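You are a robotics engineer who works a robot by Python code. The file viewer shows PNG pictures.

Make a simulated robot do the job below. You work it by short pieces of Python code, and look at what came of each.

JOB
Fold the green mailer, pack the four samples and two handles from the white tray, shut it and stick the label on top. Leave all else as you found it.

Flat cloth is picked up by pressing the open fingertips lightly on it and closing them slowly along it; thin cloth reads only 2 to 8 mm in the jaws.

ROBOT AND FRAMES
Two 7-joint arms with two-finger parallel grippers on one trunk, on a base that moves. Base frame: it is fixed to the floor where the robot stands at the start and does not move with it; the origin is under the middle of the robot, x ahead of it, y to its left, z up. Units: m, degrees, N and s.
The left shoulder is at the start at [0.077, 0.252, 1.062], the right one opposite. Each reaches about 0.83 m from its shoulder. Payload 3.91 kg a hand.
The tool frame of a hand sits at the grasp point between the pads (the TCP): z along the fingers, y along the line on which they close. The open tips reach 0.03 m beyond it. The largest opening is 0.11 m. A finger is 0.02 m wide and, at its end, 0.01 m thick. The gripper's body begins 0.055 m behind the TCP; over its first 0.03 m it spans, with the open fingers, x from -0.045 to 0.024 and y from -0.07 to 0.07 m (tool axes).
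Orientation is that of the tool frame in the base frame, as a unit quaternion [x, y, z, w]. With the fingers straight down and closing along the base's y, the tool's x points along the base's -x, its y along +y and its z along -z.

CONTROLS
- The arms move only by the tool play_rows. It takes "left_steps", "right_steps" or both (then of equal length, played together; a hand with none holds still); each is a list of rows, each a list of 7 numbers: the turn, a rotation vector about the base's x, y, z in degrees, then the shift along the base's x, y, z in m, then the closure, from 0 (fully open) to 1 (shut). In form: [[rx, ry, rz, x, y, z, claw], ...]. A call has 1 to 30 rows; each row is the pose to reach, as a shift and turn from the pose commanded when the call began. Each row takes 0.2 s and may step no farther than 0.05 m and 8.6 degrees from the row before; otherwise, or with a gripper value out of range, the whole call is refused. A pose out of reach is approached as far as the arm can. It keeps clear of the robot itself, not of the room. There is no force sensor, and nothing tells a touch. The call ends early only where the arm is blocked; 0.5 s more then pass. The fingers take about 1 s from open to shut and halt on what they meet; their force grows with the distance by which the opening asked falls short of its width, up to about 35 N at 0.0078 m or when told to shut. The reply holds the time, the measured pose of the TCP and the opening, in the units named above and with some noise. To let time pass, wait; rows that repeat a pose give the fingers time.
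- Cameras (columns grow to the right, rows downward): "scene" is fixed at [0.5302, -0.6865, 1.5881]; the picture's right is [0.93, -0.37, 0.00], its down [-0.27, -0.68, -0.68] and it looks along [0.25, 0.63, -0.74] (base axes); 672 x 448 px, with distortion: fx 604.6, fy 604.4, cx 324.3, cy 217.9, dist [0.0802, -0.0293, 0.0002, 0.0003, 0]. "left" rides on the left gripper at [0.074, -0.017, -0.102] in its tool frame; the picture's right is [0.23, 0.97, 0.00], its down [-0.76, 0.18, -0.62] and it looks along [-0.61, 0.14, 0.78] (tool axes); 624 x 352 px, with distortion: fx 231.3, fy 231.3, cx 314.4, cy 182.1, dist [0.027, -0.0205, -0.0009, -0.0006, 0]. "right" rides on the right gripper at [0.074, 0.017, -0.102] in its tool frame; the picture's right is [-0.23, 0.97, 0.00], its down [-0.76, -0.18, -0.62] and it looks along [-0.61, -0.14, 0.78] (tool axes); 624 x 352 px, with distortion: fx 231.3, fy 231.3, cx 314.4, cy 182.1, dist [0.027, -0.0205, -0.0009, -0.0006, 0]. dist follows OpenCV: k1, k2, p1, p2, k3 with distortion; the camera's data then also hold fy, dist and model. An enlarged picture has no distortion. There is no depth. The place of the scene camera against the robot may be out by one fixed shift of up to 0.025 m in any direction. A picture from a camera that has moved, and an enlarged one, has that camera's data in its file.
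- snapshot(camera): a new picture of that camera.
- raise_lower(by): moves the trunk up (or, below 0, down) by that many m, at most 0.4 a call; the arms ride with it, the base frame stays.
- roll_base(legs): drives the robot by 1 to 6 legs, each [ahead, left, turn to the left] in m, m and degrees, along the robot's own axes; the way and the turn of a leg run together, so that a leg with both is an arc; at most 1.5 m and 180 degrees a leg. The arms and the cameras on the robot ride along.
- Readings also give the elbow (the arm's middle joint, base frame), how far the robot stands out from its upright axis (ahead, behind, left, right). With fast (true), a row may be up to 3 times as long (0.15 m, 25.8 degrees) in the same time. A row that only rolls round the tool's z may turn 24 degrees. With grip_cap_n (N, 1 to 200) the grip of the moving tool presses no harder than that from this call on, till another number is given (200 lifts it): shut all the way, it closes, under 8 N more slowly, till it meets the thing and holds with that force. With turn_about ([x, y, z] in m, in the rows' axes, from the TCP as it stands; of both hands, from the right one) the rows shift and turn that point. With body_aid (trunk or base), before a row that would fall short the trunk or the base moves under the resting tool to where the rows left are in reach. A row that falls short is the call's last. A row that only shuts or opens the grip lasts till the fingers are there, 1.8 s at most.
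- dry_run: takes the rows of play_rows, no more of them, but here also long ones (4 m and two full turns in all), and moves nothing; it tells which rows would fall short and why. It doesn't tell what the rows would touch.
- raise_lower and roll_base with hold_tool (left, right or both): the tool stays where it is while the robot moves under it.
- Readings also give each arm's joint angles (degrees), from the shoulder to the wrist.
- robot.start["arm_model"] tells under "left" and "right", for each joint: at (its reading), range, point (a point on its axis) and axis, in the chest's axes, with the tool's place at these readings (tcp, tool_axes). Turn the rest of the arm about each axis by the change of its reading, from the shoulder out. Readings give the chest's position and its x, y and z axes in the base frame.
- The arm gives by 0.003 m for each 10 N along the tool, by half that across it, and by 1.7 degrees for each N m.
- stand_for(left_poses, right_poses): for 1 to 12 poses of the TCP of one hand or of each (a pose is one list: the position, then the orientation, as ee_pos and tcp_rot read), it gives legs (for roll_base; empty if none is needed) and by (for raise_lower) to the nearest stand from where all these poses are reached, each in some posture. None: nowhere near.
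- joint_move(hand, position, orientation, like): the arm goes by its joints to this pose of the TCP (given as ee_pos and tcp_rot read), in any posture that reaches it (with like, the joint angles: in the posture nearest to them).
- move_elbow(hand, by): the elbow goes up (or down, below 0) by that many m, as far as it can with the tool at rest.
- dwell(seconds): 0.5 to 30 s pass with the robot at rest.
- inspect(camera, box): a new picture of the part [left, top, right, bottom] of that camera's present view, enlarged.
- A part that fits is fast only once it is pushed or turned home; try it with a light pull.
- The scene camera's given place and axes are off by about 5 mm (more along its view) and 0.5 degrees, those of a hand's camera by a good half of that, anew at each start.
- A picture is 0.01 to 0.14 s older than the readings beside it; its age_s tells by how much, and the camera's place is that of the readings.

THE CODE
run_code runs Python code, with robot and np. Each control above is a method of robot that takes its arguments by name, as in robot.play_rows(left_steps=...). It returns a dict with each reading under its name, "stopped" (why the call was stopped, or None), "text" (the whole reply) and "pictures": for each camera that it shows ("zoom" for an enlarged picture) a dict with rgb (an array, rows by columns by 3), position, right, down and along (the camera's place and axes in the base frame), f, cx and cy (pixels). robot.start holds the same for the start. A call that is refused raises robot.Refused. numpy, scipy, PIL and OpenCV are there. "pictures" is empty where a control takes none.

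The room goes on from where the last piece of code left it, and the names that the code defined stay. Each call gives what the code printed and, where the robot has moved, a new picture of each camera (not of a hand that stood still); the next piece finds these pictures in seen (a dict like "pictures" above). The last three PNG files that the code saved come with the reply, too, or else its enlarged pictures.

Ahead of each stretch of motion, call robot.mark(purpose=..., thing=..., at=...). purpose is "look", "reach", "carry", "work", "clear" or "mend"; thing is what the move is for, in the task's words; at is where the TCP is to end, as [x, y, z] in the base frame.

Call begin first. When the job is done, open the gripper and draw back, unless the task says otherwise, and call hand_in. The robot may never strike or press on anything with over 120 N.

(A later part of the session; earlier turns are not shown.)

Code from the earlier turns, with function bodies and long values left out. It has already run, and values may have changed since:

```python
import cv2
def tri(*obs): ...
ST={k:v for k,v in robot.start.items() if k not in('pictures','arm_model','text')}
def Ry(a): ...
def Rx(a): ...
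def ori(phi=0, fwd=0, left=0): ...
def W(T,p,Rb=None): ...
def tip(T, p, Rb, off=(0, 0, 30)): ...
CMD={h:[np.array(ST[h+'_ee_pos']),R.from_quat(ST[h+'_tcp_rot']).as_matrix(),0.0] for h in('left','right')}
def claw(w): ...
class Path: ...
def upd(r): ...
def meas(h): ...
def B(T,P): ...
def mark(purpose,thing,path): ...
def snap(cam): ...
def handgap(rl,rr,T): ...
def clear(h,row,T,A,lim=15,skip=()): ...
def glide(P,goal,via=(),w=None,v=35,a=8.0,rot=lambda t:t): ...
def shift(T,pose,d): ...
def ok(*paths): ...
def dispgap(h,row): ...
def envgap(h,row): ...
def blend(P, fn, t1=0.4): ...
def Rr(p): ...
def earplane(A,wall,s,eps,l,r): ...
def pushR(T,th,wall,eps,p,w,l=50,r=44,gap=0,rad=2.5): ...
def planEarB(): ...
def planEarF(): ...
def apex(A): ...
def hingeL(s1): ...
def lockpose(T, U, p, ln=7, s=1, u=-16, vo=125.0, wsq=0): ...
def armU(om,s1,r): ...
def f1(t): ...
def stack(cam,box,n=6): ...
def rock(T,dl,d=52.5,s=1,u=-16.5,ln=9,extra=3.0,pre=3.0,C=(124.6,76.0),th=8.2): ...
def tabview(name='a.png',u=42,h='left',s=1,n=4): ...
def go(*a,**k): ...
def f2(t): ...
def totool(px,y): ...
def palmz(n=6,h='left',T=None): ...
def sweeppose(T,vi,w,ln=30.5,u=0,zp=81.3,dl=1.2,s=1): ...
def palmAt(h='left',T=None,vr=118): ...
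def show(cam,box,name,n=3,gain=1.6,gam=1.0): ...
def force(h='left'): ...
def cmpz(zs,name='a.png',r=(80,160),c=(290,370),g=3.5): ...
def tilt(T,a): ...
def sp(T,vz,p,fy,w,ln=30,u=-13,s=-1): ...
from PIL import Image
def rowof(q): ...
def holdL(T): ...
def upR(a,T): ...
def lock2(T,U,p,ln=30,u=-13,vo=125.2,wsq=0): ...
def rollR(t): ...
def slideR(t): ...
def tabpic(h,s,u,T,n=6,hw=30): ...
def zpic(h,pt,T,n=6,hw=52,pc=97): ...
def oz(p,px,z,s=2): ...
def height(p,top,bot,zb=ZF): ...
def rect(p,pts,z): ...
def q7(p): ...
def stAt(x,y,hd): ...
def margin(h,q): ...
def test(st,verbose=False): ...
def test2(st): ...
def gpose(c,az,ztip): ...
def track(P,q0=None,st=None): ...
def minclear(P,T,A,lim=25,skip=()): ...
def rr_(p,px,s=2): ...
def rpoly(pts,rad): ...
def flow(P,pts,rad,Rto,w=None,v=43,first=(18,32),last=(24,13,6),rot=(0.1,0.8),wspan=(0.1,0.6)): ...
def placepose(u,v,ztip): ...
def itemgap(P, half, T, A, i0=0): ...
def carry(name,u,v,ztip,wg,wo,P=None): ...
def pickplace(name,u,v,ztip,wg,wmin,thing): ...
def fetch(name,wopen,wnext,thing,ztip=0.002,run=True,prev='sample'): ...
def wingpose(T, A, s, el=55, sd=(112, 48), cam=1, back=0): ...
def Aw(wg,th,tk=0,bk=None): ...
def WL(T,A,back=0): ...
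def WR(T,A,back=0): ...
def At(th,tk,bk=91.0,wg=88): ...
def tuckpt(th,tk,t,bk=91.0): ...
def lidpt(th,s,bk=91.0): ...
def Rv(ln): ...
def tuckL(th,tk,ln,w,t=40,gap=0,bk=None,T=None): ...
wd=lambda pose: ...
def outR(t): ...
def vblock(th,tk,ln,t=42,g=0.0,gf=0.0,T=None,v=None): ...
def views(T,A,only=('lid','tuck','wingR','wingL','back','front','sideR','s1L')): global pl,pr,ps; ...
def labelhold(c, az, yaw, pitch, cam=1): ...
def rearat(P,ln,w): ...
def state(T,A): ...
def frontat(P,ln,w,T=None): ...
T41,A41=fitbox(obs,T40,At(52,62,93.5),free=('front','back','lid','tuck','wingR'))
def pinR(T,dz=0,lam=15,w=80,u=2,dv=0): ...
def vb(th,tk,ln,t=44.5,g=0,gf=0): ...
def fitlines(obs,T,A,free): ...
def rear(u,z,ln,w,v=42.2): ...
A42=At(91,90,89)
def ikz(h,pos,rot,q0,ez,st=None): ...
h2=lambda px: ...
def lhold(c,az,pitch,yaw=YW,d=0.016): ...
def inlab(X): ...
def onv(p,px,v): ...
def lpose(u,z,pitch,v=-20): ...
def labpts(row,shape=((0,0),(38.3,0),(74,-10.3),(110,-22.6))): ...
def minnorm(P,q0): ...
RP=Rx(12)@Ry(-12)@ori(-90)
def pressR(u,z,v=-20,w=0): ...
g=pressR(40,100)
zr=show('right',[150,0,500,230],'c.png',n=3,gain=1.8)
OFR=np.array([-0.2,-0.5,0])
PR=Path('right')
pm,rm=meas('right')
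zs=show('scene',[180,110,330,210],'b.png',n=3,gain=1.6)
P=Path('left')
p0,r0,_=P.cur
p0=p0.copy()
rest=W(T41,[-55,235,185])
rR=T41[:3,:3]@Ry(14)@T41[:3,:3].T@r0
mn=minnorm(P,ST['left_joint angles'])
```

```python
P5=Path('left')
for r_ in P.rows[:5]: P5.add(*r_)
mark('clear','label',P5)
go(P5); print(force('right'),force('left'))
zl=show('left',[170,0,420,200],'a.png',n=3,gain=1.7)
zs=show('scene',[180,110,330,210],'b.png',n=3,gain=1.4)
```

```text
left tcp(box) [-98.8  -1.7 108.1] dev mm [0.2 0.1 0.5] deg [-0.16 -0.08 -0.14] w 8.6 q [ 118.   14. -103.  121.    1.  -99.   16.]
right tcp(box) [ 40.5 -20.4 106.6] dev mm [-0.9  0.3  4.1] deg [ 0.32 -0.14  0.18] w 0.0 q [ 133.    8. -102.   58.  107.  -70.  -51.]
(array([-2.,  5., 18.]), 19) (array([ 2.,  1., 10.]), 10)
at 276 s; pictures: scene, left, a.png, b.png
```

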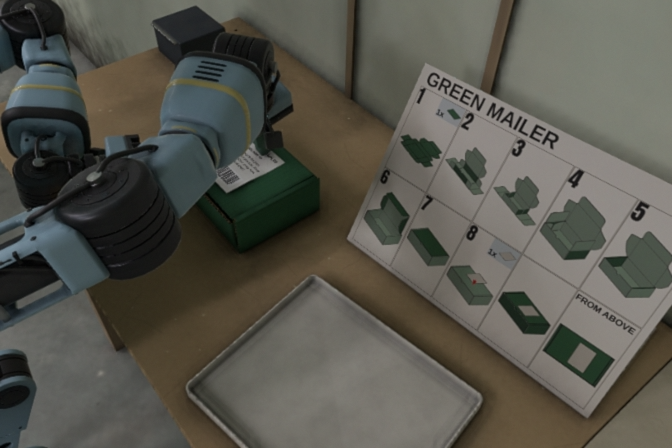

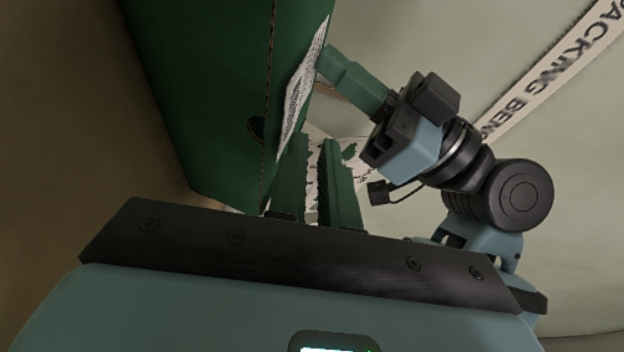

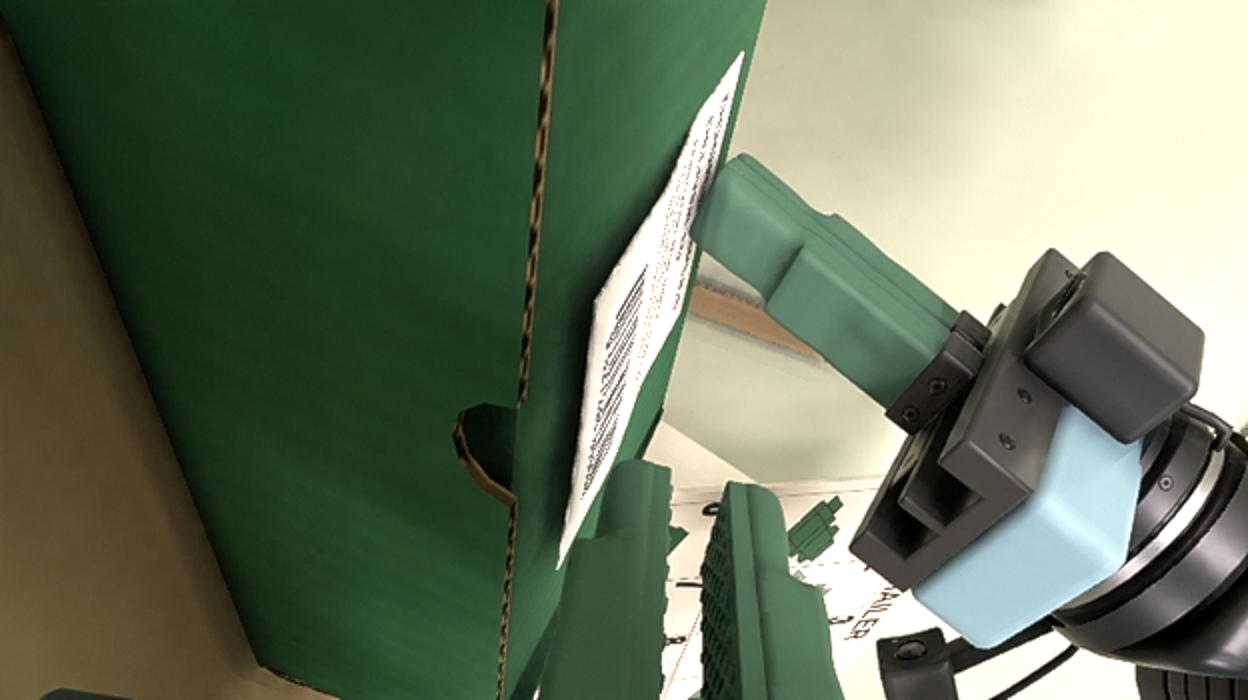

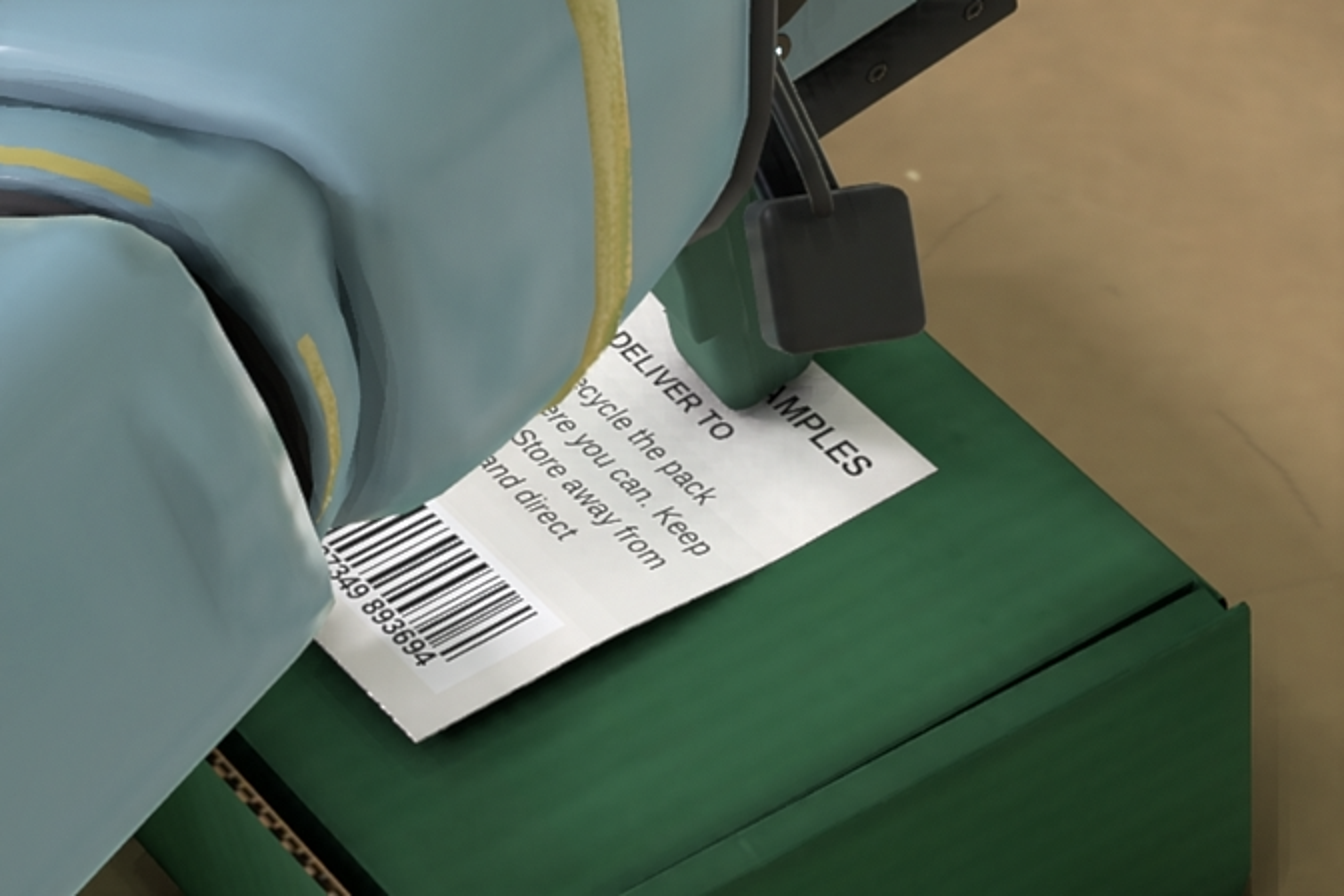

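```python
print([round(handgap(tuple(CMD['left']),pressR(u,z,v=-21.5),T41)) for u,z in((2,85),(2,69),(-35,85),(-35,68))])
PR=Path('right')
for u,z in ((40,76),(35,84),(20,87),(6,84),(2,77),(2,72.5),(2,69.5)): PR.add(*pressR(u,z,v=-21.5))
mark('work','label',PR)
go(PR); print(force('right'))
pm,rm=meas('right'); print(B(T41,pm+rm@[0.008,0.008,0.03]))
zl=show('left',[170,0,420,200],'a.png',n=3,gain=1.7)
zs=show('scene',[180,110,330,210],'b.png',n=3,gain=1.4)
```

```text
[43, 27, 18, 16]
left tcp(box) [-98.7  -1.9 108. ] dev mm [ 0.2 -0.1  0.4] deg [-0.16 -0.08 -0.14] w 8.6 q [ 118.   14. -103.  121.    1.  -99.   16.]
right tcp(box) [  3.1 -19.6 105.3] dev mm [-0.3  1.   3.8] deg [ 0.32 -0.13  0.09] w 0.0 q [ 136.   14. -104.   73.  106.  -68.  -43.]
(array([ 1., 10., 18.]), 20)
[  1.5499 -20.7967  73.296 ]
at 278 s; pictures: scene, right, a.png, b.png
```

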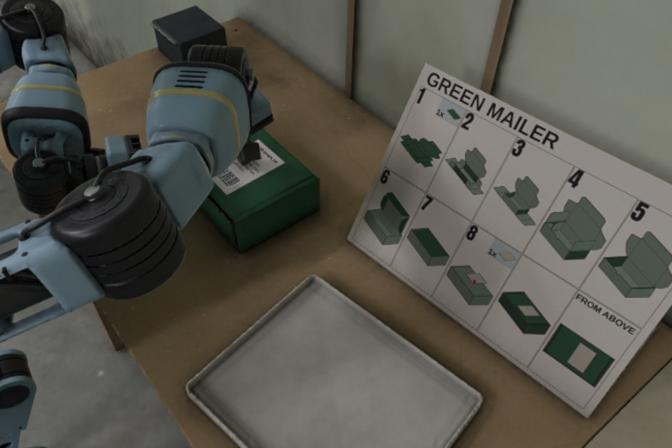

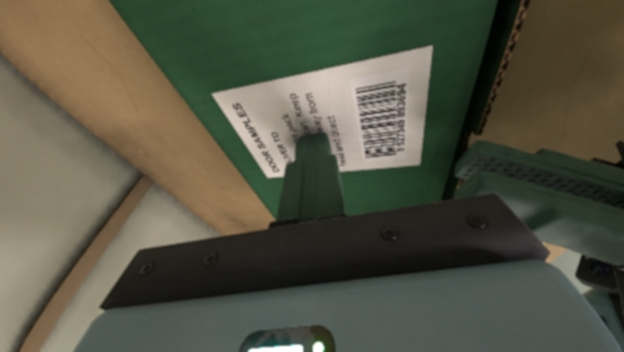

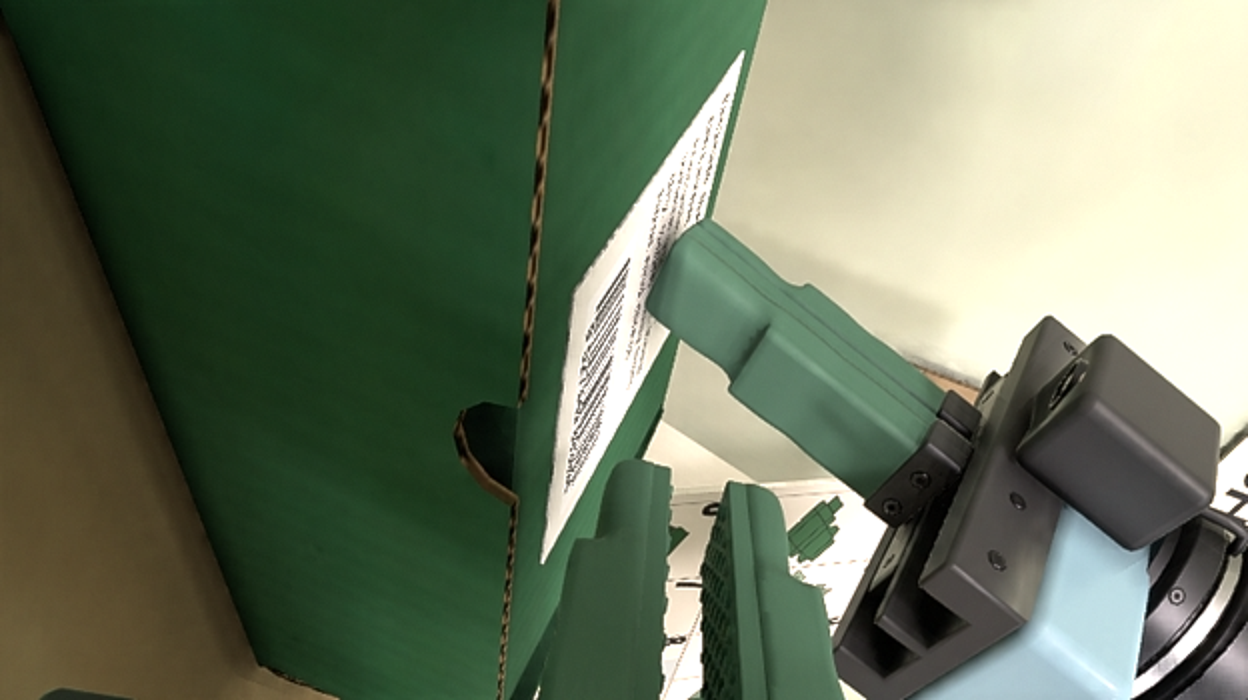

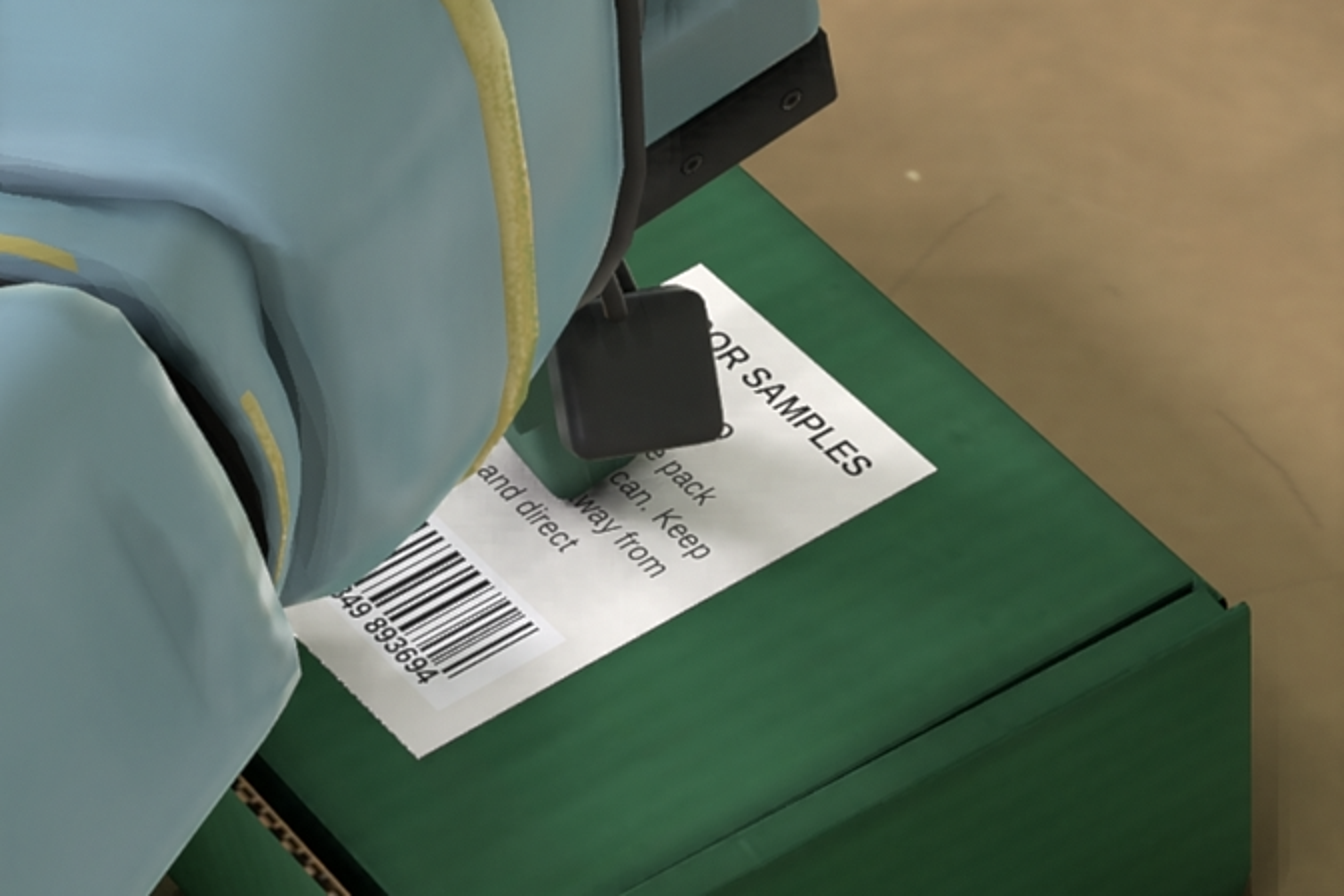

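```python
P=Path('left')
rest=W(T41,[-25,245,185])
flow(P,[W(T41,[-110,40,128]),W(T41,[-88,120,170]),rest],[(0.03,0.04),(0.04,0.06)],rR,w=110,v=42,first=(18,32),last=(24,12),wspan=(0.4,0.95))
PR=Path('right'); PR.wait(1)
for u,z in ((2,75),(-3,83),(-18,86),(-32,83),(-36,76),(-36,71.5),(-36,68.3)): PR.add(*pressR(u,z,v=-21.5))
print(len(P.rows),len(PR.rows))
RR=PR.rows+[PR.rows[-1]]*5
for i,r_ in enumerate(P.rows): print(B(T41,r_[0]).round(0),round(110*(1-r_[2])),clear('left',r_,T41,A42,25),round(handgap(r_,RR[i],T41)),round(handgap(r_,RR[i+1],T41)),round(dispgap('left',r_)))
mn=minnorm(P,ST['left_joint angles'])
for o in mn[::2]+mn[-1:]: print(o)
print(ok(P,PR))
```

```text
9 8
[-103.   14.  115.] 10 {'fing/front': 20.9, 'fing/lid': 22.7, 'fing/tuck': 22.7} 26 30 343
[-106.   42.  129.] 10 {} 36 38 328
[-100.   76.  147.] 10 {} 62 57 305
[-90. 110. 162.] 20 {} 78 78 282
[-75. 144. 172.] 45 {} 112 113 258
[-58. 179. 177.] 70 {} 149 149 233
[-41. 213. 181.] 96 {} 182 182 206
[-30. 234. 184.] 110 {} 201 201 184
[-25. 245. 185.] 110 {} 210 210 172
(array([ 118.,   16., -103.,  125.,    2., -100.,   15.]), array([0.42, 0.37, 1.05]))
(array([122.,  28., -99., 135.,   9., -97.,  13.]), array([0.4 , 0.43, 1.07]))
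(array([126.,  45., -94., 139.,  22., -85.,   8.]), array([0.34, 0.51, 1.09]))
(array([129.,  59., -93., 137.,  30., -70.,  -1.]), array([0.27, 0.56, 1.1 ]))
(array([129.,  65., -93., 135.,  33., -63.,  -6.]), array([0.24, 0.58, 1.09]))
(array([129.,  65., -93., 135.,  33., -63.,  -6.]), array([0.24, 0.58, 1.09]))
True
at 278 s; pictures: scene
```

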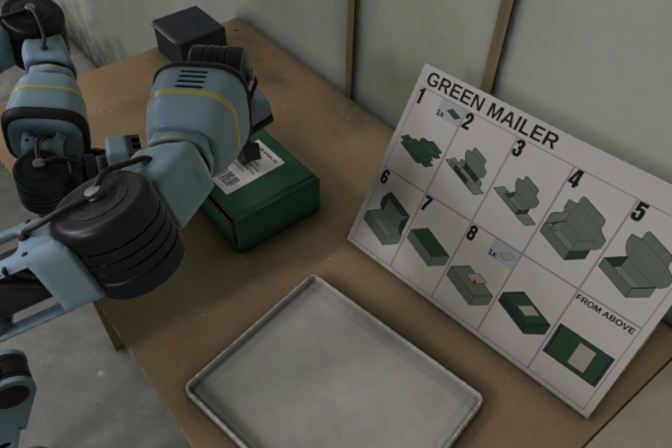

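```python
mark('work','label',PR)
go(P,PR); print(force('right'),ST['left_elbow'])
pm,rm=meas('right'); print(B(T41,pm+rm@[0.008,0.008,0.03]))
zr=show('right',[100,0,520,230],'c.png',n=3,gain=1.6)
zs=show('scene',[160,100,340,260],'b.png',n=3,gain=1.5)
```

```text
left tcp(box) [-25.4 244.3 183.7] dev mm [-0.4 -0.7 -1.3] deg [-0.06 -0.21 -0.23] w 109.8 q [129.  65. -92. 135.  33. -63.  -6.]
right tcp(box) [-33.6 -20.3 103.9] dev mm [1.  0.3 3.6] deg [ 0.32 -0.13  0.09] w 0.0 q [ 140.   18. -106.   85.  105.  -65.  -36.]
(array([10.,  5., 18.]), 21) [0.2417, 0.5741, 1.0923]
[-35.0959 -21.5315  71.896 ]
at 280 s; pictures: scene, right, left, c.png, b.png
```

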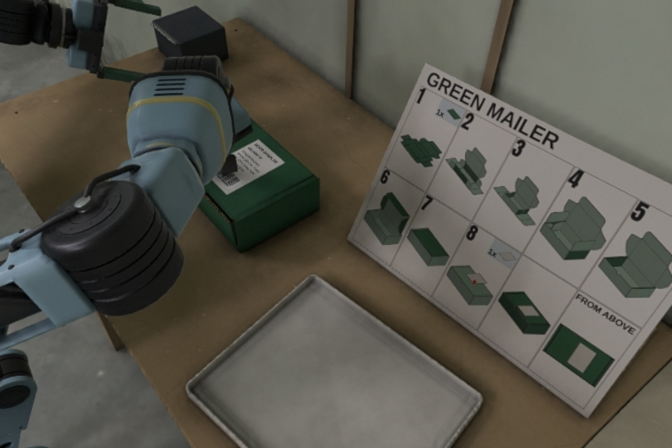

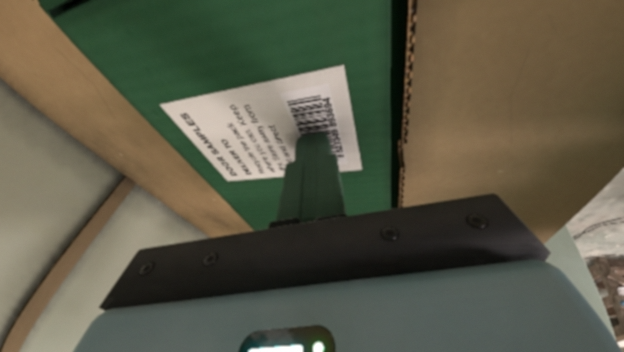

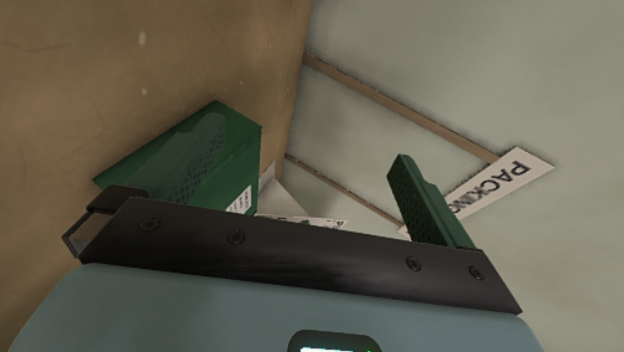

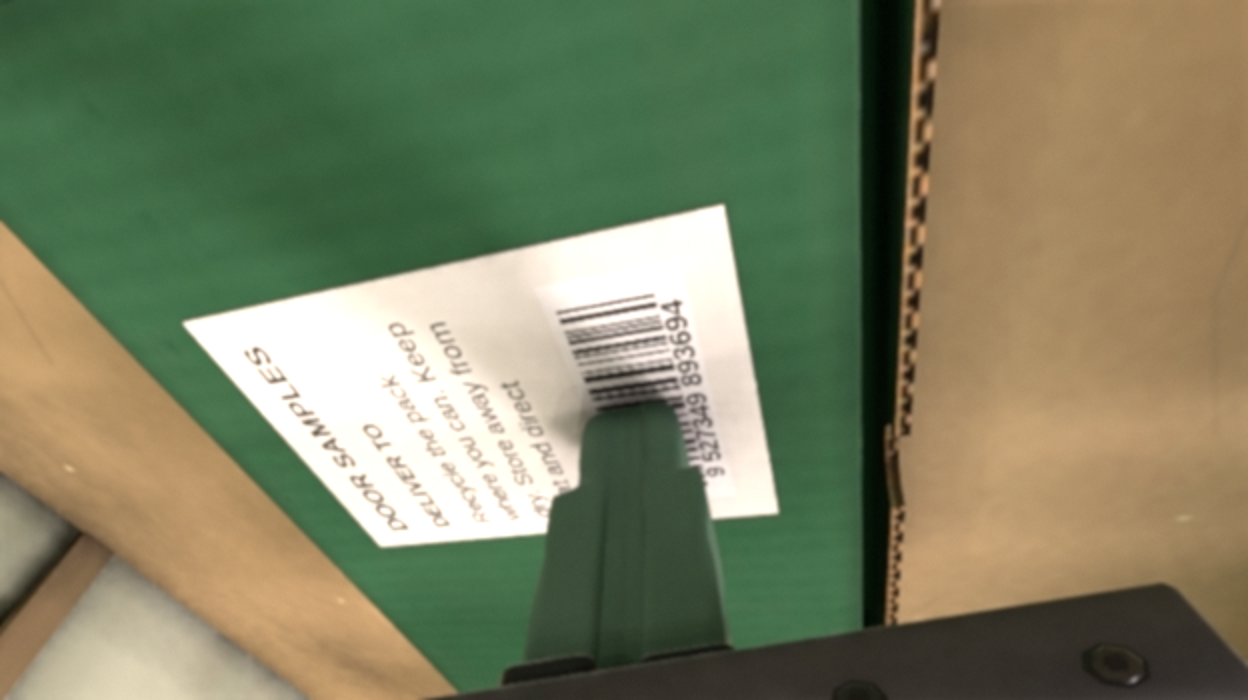

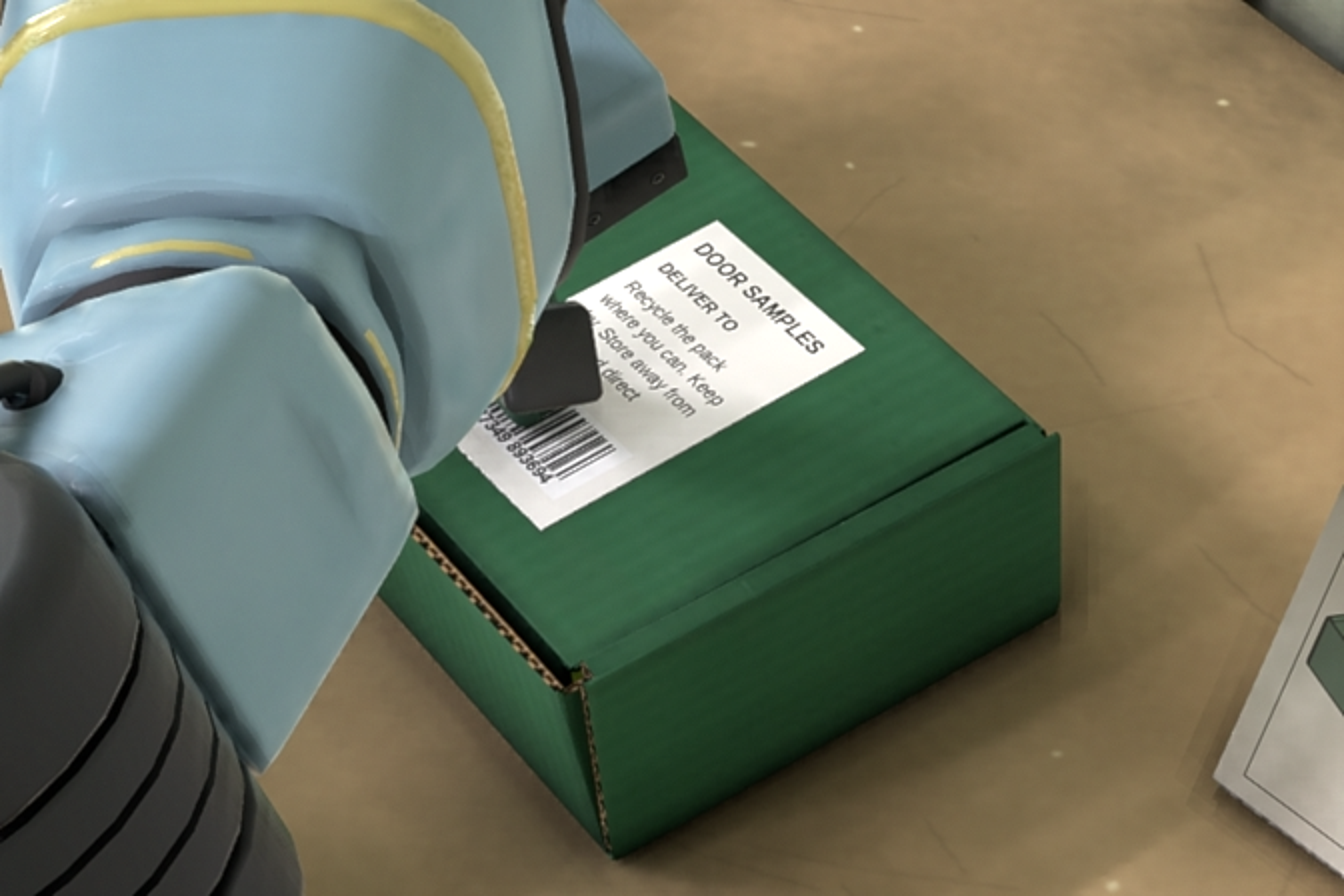

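```python
PR=Path('right')
PR.add(*pressR(-36,77,v=-21.5)).add(*pressR(-37,93,v=-22))
restR=W(T41,[-205,-135,185],Rx(10)@Ry(-24)@ori(-90))
flow(PR,[W(T41,[-55,-35,172]),restR[0]],[(0.04,0.07)],restR[1],w=110,v=42,first=(26,),last=(24,12),wspan=(0.2,0.9))
print(len(PR.rows),minclear(PR,T41,A42,25))
mn=minnorm(PR,ST['right_joint angles']); print(mn[-1])
mark('clear','green mailer',PR)
go(PR); print(ST['right_elbow'])
zr=show('right',[0,0,624,352],'c.png',n=3,gain=1.6)
zs=show('scene',[140,95,335,260],'b.png',n=4,gain=1.5)
```

```text
9 ({'fing/lid': (4.1, 0)}, {'tray': 174.0, 'card': 170.0, 'table': 76.2})
(array([ 160.,   53., -106.,  131.,   98.,  -68.,  -20.]), array([ 0.37, -0.46,  1.2 ]))
left tcp(box) [-25.  244.2 183.6] dev mm [ 0.  -0.8 -1.4] deg [-0.06 -0.21 -0.23] w 109.8 q [129.  65. -92. 135.  33. -63.  -6.]
right tcp(box) [-204.  -133.7  184.4] dev mm [ 1.   1.3 -0.6] deg [ 0.31 -0.08 -0.19] w 110.1 q [150.  54. -96. 131.  95. -74. -19.]
[0.3849, -0.4628, 1.1713]
at 282 s; pictures: scene, right, c.png, b.png
```

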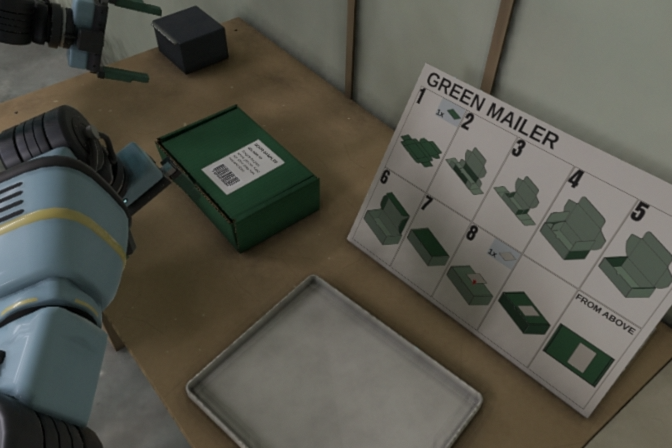

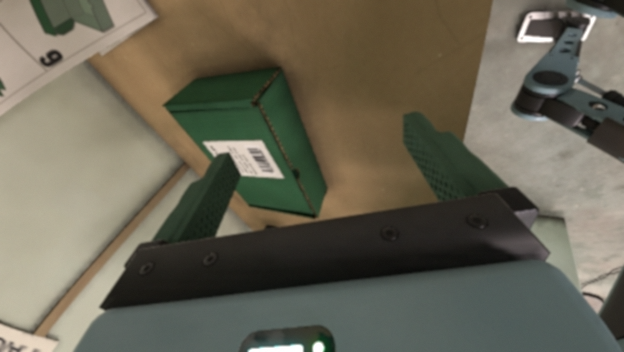

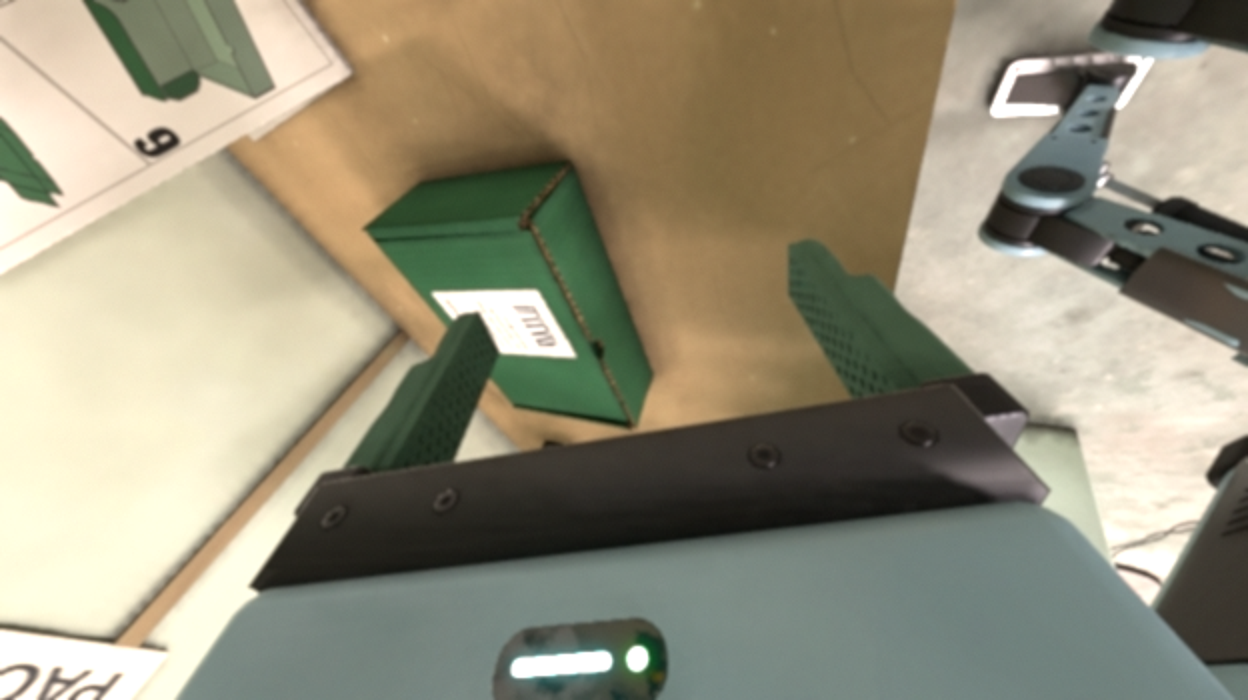

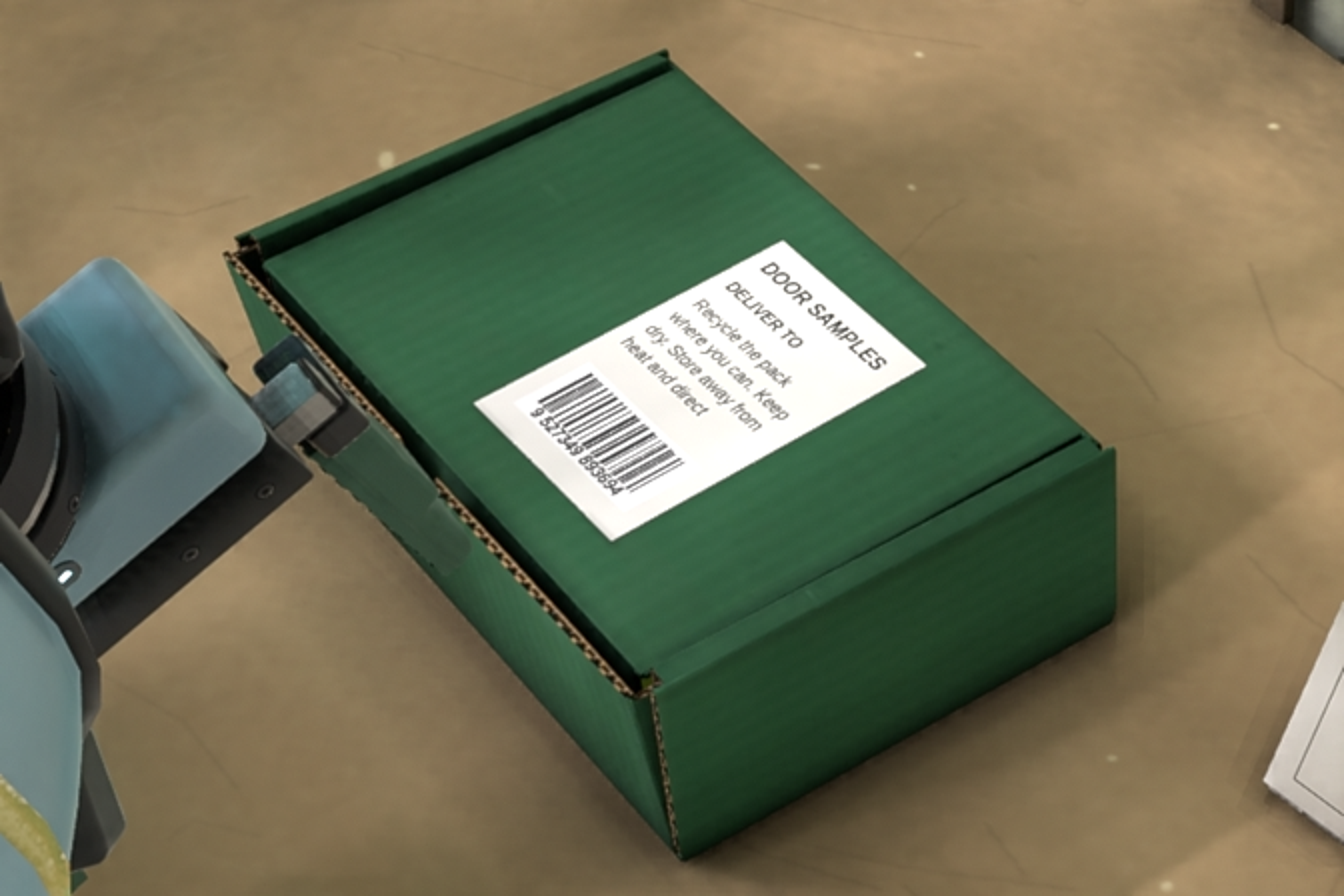

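```python
im0,_=stack('scene',[140,95,335,260],4)
r=robot.dwell(seconds=3); upd(r)
im1,zs=stack('scene',[140,95,335,260],4)
d=np.abs(cv2.GaussianBlur(im1,(0,0),1.2)-cv2.GaussianBlur(im0,(0,0),1.2)).max(2); print('change on the box',d[:,200:].max().round(1))
for nm,px,z in(('FL',(474,403),72),('FR',(612,541),72),('BR',(926,366),75),('BL',(783,240),75)):
    print(nm,B(T41,oz(zs,px,0.8405+z/1000)).round(1))
s0=np.asarray(robot.start['pictures']['scene']['rgb']); s1=np.asarray(snap('scene')['rgb'])
Image.fromarray(np.clip(np.hstack([s0,s1])*1.4,0,255).astype(np.uint8)).save('a.png')
zr=show('right',[150,60,350,220],'c.png',n=4,gain=1.6)
print(clear('left',tuple(CMD['left']),T41,A42,200) and min(clear('left',tuple(CMD['left']),T41,A42,200).values()),min(clear('right',tuple(CMD['right']),T41,A42,200).values()))
```

```text
change on the box 5.8
FL [-56.   16.4  72. ]
FR [-55.5 -59.7  72. ]
BR [ 58.4 -58.8  75. ]
BL [58.5 17.5 75. ]
110.7 120.9
at 285 s; pictures: scene, a.png, c.png
```

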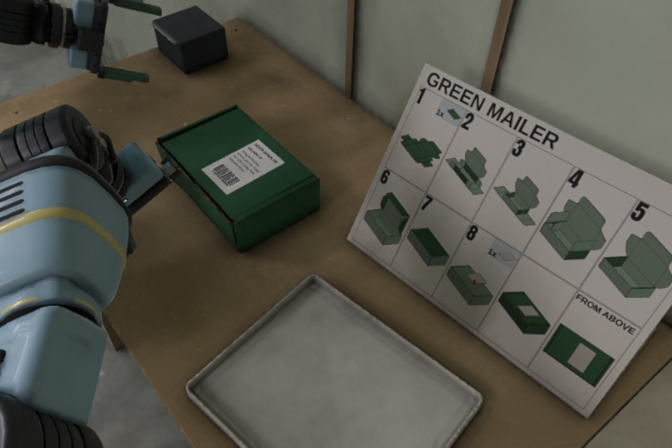

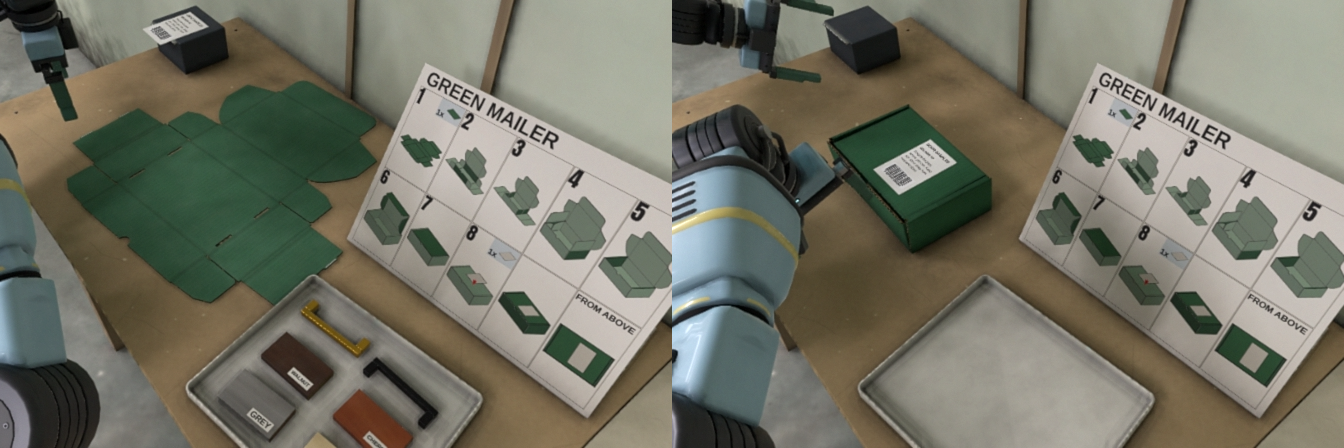

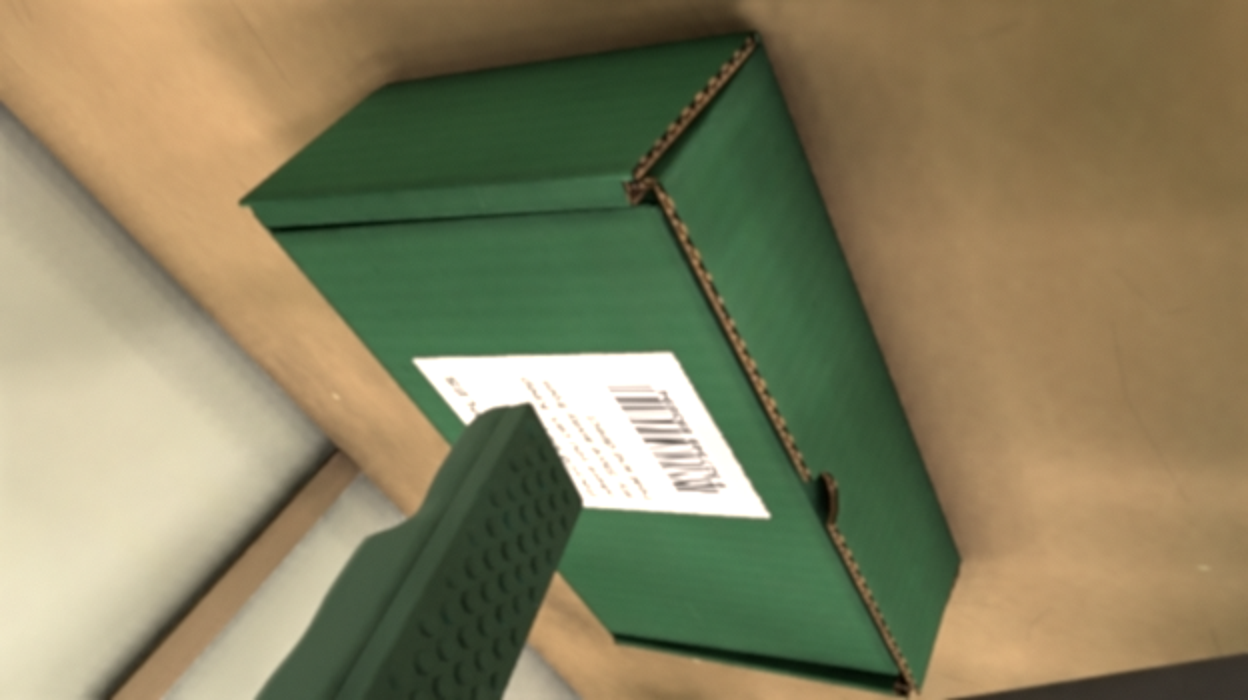

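Request:
hand_in()

```text
Handed in.
```

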